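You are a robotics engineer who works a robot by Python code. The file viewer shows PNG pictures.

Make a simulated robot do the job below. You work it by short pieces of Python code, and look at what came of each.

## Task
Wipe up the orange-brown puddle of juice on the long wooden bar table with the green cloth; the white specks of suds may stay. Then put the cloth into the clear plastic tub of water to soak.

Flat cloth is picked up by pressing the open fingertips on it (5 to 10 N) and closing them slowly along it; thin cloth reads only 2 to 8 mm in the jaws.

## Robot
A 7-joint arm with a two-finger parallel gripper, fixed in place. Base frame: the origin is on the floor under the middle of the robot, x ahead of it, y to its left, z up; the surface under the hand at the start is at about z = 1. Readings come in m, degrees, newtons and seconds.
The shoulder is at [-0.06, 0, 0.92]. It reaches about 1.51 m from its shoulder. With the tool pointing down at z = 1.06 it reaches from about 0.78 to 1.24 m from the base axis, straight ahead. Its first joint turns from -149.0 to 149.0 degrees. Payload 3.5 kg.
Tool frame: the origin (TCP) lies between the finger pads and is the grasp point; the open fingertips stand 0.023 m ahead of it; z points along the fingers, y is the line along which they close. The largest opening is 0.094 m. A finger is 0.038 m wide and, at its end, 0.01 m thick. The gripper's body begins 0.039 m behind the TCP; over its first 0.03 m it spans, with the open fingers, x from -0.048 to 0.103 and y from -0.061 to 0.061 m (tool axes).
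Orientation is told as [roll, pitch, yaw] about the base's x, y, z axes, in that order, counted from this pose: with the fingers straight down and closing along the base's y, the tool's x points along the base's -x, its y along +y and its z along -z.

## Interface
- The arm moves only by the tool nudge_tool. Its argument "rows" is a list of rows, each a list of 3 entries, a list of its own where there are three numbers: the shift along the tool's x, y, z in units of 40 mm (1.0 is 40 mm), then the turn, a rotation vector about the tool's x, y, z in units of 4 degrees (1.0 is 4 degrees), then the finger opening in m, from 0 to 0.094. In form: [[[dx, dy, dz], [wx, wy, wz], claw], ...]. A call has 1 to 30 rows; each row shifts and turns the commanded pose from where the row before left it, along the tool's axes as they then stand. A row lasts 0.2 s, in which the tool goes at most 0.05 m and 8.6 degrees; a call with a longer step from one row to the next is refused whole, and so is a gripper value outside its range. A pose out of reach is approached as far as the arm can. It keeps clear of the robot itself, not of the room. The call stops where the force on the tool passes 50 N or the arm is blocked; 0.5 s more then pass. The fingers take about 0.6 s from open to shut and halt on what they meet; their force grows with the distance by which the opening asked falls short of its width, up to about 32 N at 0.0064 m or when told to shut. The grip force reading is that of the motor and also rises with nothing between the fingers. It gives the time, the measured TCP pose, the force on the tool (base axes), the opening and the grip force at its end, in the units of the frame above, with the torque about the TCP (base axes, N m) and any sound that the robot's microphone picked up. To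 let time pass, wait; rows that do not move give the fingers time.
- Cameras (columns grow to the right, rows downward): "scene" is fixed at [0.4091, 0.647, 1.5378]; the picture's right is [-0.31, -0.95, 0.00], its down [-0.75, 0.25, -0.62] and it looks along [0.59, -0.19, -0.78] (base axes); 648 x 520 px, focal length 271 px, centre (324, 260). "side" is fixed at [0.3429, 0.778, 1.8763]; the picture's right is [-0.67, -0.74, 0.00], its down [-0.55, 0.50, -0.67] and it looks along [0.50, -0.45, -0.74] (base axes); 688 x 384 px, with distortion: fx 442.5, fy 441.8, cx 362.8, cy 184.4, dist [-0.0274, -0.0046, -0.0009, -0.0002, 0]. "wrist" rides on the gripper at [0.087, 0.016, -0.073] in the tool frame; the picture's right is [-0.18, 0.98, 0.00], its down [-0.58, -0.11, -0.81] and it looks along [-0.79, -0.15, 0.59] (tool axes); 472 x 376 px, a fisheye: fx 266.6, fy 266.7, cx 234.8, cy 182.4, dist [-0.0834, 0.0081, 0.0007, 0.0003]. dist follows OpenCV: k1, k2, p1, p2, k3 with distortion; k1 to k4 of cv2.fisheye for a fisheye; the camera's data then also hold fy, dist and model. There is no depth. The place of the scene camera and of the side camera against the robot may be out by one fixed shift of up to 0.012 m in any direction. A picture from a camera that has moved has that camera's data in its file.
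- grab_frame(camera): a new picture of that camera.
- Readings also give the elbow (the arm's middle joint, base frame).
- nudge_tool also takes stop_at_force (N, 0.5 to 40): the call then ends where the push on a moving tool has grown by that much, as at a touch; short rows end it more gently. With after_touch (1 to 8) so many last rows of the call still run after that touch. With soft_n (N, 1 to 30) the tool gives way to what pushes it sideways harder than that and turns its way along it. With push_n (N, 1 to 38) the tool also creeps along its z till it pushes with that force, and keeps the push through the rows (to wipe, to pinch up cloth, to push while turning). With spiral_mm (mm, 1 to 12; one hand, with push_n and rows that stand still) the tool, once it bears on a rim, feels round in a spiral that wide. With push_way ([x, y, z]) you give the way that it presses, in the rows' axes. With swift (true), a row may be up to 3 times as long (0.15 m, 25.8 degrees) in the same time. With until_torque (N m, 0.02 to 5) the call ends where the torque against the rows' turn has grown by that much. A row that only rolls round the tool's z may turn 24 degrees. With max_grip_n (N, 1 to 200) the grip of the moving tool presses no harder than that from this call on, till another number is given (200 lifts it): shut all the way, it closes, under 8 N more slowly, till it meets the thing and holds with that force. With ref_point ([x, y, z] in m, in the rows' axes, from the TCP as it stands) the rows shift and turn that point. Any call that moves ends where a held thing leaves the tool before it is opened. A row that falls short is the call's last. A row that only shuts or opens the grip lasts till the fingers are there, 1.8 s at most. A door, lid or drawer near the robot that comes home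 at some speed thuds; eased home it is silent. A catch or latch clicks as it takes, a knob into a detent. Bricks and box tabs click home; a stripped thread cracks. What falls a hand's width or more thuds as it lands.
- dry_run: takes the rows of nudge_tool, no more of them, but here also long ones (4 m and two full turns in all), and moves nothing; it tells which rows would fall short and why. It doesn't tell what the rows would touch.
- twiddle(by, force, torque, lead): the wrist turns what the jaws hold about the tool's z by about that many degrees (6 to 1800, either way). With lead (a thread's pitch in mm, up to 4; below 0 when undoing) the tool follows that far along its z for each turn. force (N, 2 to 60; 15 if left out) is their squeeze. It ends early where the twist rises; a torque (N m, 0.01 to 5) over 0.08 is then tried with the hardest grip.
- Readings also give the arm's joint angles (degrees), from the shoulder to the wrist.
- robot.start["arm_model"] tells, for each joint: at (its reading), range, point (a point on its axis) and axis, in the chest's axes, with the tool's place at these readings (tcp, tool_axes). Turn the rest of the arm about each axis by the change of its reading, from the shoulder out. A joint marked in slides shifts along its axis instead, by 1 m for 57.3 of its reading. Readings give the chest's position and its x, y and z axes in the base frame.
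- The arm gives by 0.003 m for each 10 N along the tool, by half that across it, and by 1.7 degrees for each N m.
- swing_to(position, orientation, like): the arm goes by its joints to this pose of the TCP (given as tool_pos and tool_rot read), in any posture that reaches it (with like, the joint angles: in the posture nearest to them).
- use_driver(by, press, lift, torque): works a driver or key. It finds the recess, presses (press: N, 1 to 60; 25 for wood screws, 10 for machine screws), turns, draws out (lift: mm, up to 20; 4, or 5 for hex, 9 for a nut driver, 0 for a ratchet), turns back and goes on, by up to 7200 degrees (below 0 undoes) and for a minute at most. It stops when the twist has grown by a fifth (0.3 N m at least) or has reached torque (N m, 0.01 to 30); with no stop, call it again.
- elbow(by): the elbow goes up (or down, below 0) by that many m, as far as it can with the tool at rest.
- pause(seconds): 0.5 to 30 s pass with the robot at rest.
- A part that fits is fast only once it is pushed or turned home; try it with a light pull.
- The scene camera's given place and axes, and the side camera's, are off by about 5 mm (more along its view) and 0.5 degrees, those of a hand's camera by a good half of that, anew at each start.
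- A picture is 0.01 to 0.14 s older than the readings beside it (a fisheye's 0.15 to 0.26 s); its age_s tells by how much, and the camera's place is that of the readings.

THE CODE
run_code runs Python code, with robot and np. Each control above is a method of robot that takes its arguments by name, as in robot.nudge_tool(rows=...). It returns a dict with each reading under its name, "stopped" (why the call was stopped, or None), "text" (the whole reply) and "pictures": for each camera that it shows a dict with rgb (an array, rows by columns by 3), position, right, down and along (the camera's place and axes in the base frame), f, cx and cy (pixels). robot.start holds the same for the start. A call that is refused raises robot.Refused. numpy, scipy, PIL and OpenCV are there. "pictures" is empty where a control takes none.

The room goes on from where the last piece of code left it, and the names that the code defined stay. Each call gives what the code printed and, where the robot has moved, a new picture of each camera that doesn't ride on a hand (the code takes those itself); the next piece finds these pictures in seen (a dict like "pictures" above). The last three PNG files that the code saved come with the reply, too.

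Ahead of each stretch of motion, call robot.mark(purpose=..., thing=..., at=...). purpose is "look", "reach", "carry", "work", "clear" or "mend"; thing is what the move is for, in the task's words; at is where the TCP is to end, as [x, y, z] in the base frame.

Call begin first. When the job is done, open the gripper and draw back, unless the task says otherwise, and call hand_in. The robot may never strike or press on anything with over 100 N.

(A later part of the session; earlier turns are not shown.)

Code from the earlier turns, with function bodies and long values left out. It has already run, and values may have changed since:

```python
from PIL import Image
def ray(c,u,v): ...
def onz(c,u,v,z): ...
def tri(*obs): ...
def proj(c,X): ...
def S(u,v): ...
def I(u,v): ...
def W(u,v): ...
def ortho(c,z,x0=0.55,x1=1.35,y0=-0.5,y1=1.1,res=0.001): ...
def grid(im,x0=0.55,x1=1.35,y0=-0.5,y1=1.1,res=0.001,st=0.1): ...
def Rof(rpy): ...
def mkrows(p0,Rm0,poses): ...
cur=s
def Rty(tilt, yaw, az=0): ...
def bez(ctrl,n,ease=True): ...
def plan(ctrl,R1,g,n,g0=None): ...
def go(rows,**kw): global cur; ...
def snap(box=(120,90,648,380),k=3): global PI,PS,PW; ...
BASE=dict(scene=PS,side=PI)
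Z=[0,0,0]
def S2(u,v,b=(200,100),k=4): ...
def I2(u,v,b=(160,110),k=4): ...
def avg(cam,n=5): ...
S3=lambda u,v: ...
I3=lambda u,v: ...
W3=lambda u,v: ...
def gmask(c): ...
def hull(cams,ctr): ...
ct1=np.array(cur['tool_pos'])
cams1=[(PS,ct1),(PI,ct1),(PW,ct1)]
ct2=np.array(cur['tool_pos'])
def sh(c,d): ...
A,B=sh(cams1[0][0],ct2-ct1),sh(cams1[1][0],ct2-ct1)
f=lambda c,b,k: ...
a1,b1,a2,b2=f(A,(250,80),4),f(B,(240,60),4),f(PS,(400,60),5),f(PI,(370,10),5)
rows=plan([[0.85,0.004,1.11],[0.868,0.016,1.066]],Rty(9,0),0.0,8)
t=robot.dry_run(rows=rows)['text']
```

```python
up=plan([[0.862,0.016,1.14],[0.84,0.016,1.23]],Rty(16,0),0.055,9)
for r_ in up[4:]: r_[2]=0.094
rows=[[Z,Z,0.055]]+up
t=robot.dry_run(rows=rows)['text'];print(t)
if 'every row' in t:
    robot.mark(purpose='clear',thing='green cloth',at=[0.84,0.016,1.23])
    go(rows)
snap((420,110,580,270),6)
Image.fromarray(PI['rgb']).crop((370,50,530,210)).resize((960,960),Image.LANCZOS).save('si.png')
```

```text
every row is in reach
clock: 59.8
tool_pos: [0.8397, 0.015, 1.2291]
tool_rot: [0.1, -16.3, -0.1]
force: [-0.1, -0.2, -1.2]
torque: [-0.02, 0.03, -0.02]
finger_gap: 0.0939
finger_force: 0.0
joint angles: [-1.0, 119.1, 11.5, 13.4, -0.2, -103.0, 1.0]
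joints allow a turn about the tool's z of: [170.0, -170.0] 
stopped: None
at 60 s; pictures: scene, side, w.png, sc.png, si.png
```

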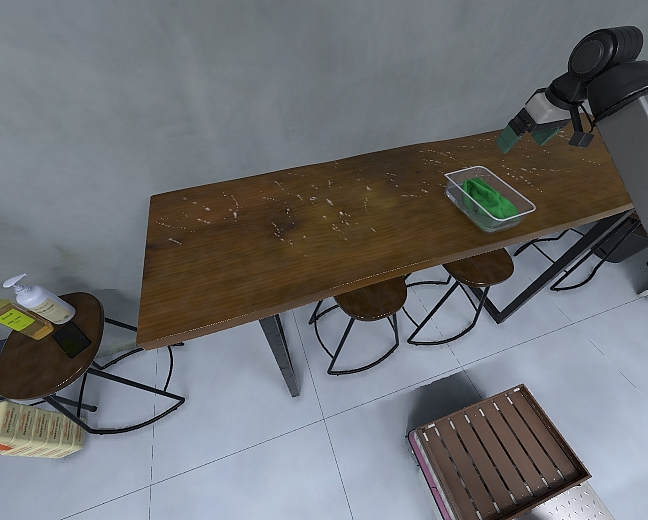

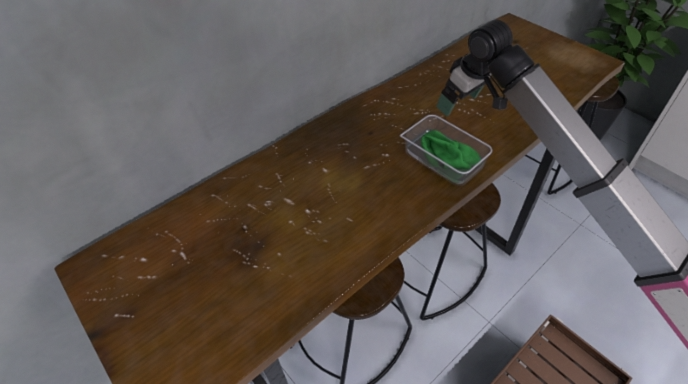

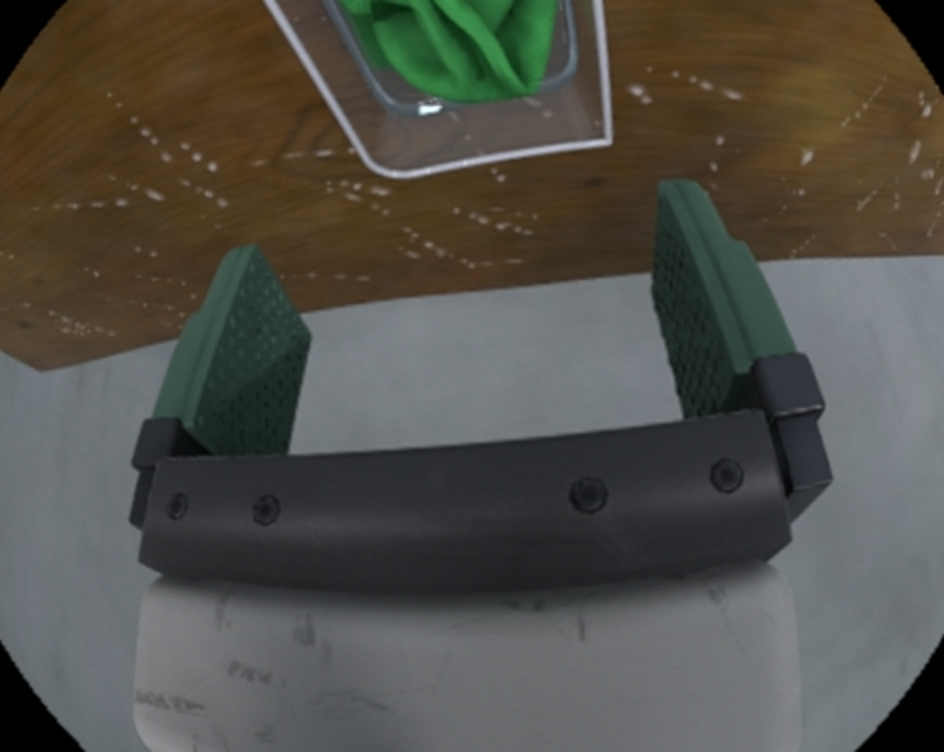

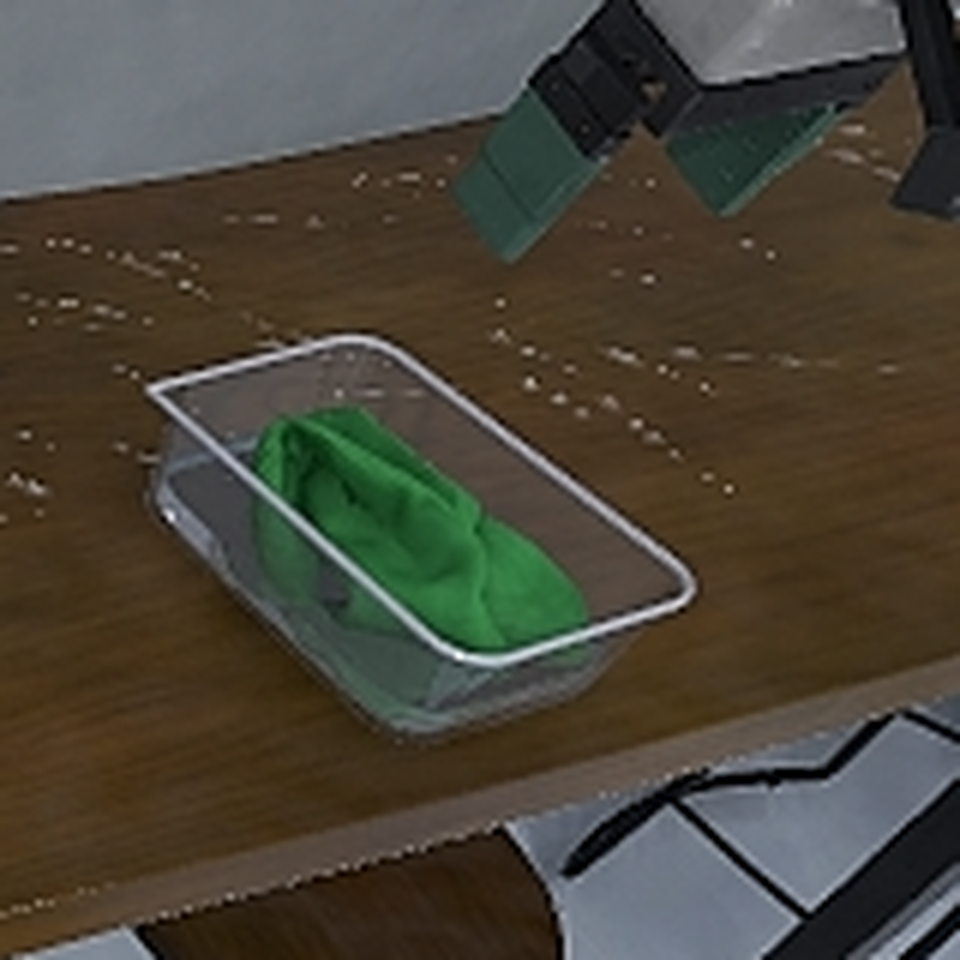

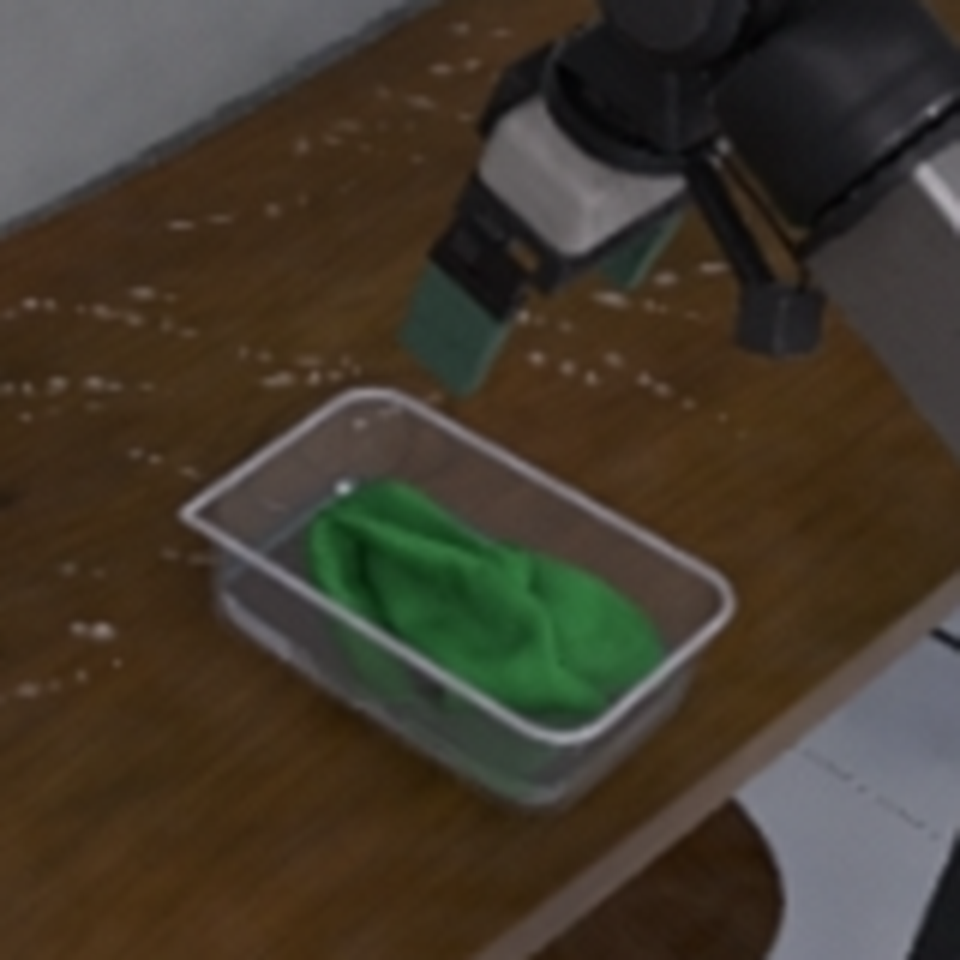

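```python
kw=dict(x0=0.68,x1=1.06,y0=-0.18,y1=0.70,res=0.0007)
Image.fromarray(np.clip(np.vstack([ortho(BASE['scene'],1.0,**kw),ortho(PS,1.0,**kw)])*1.6,0,255).astype(np.uint8)).save('o1.png')
```

```text
at 60 s; pictures: o1.png
```

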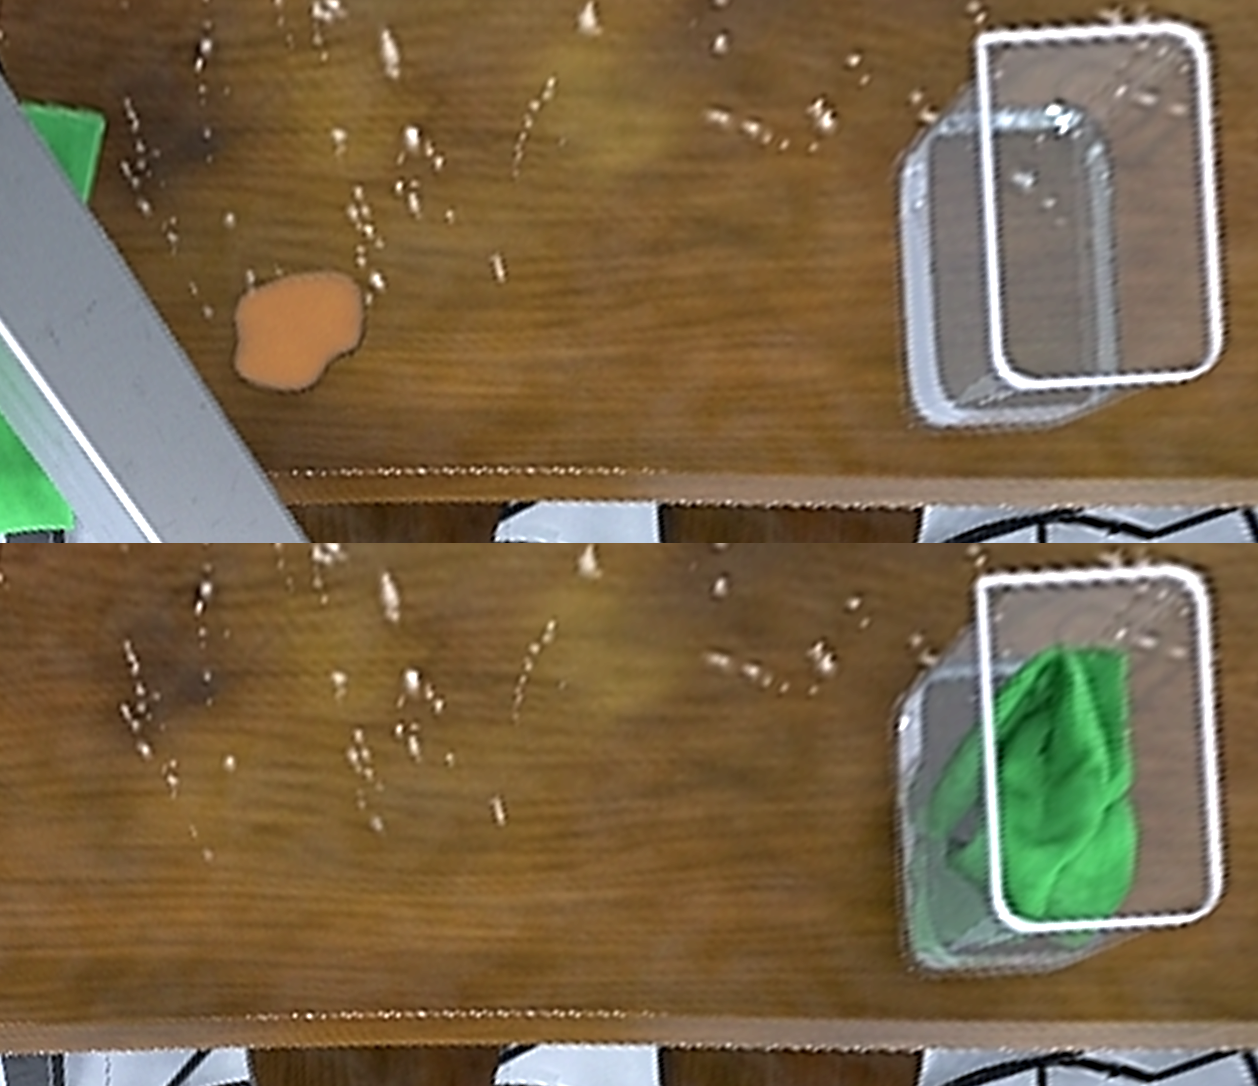

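Request:
hand_in()

```text
Handed in.
```

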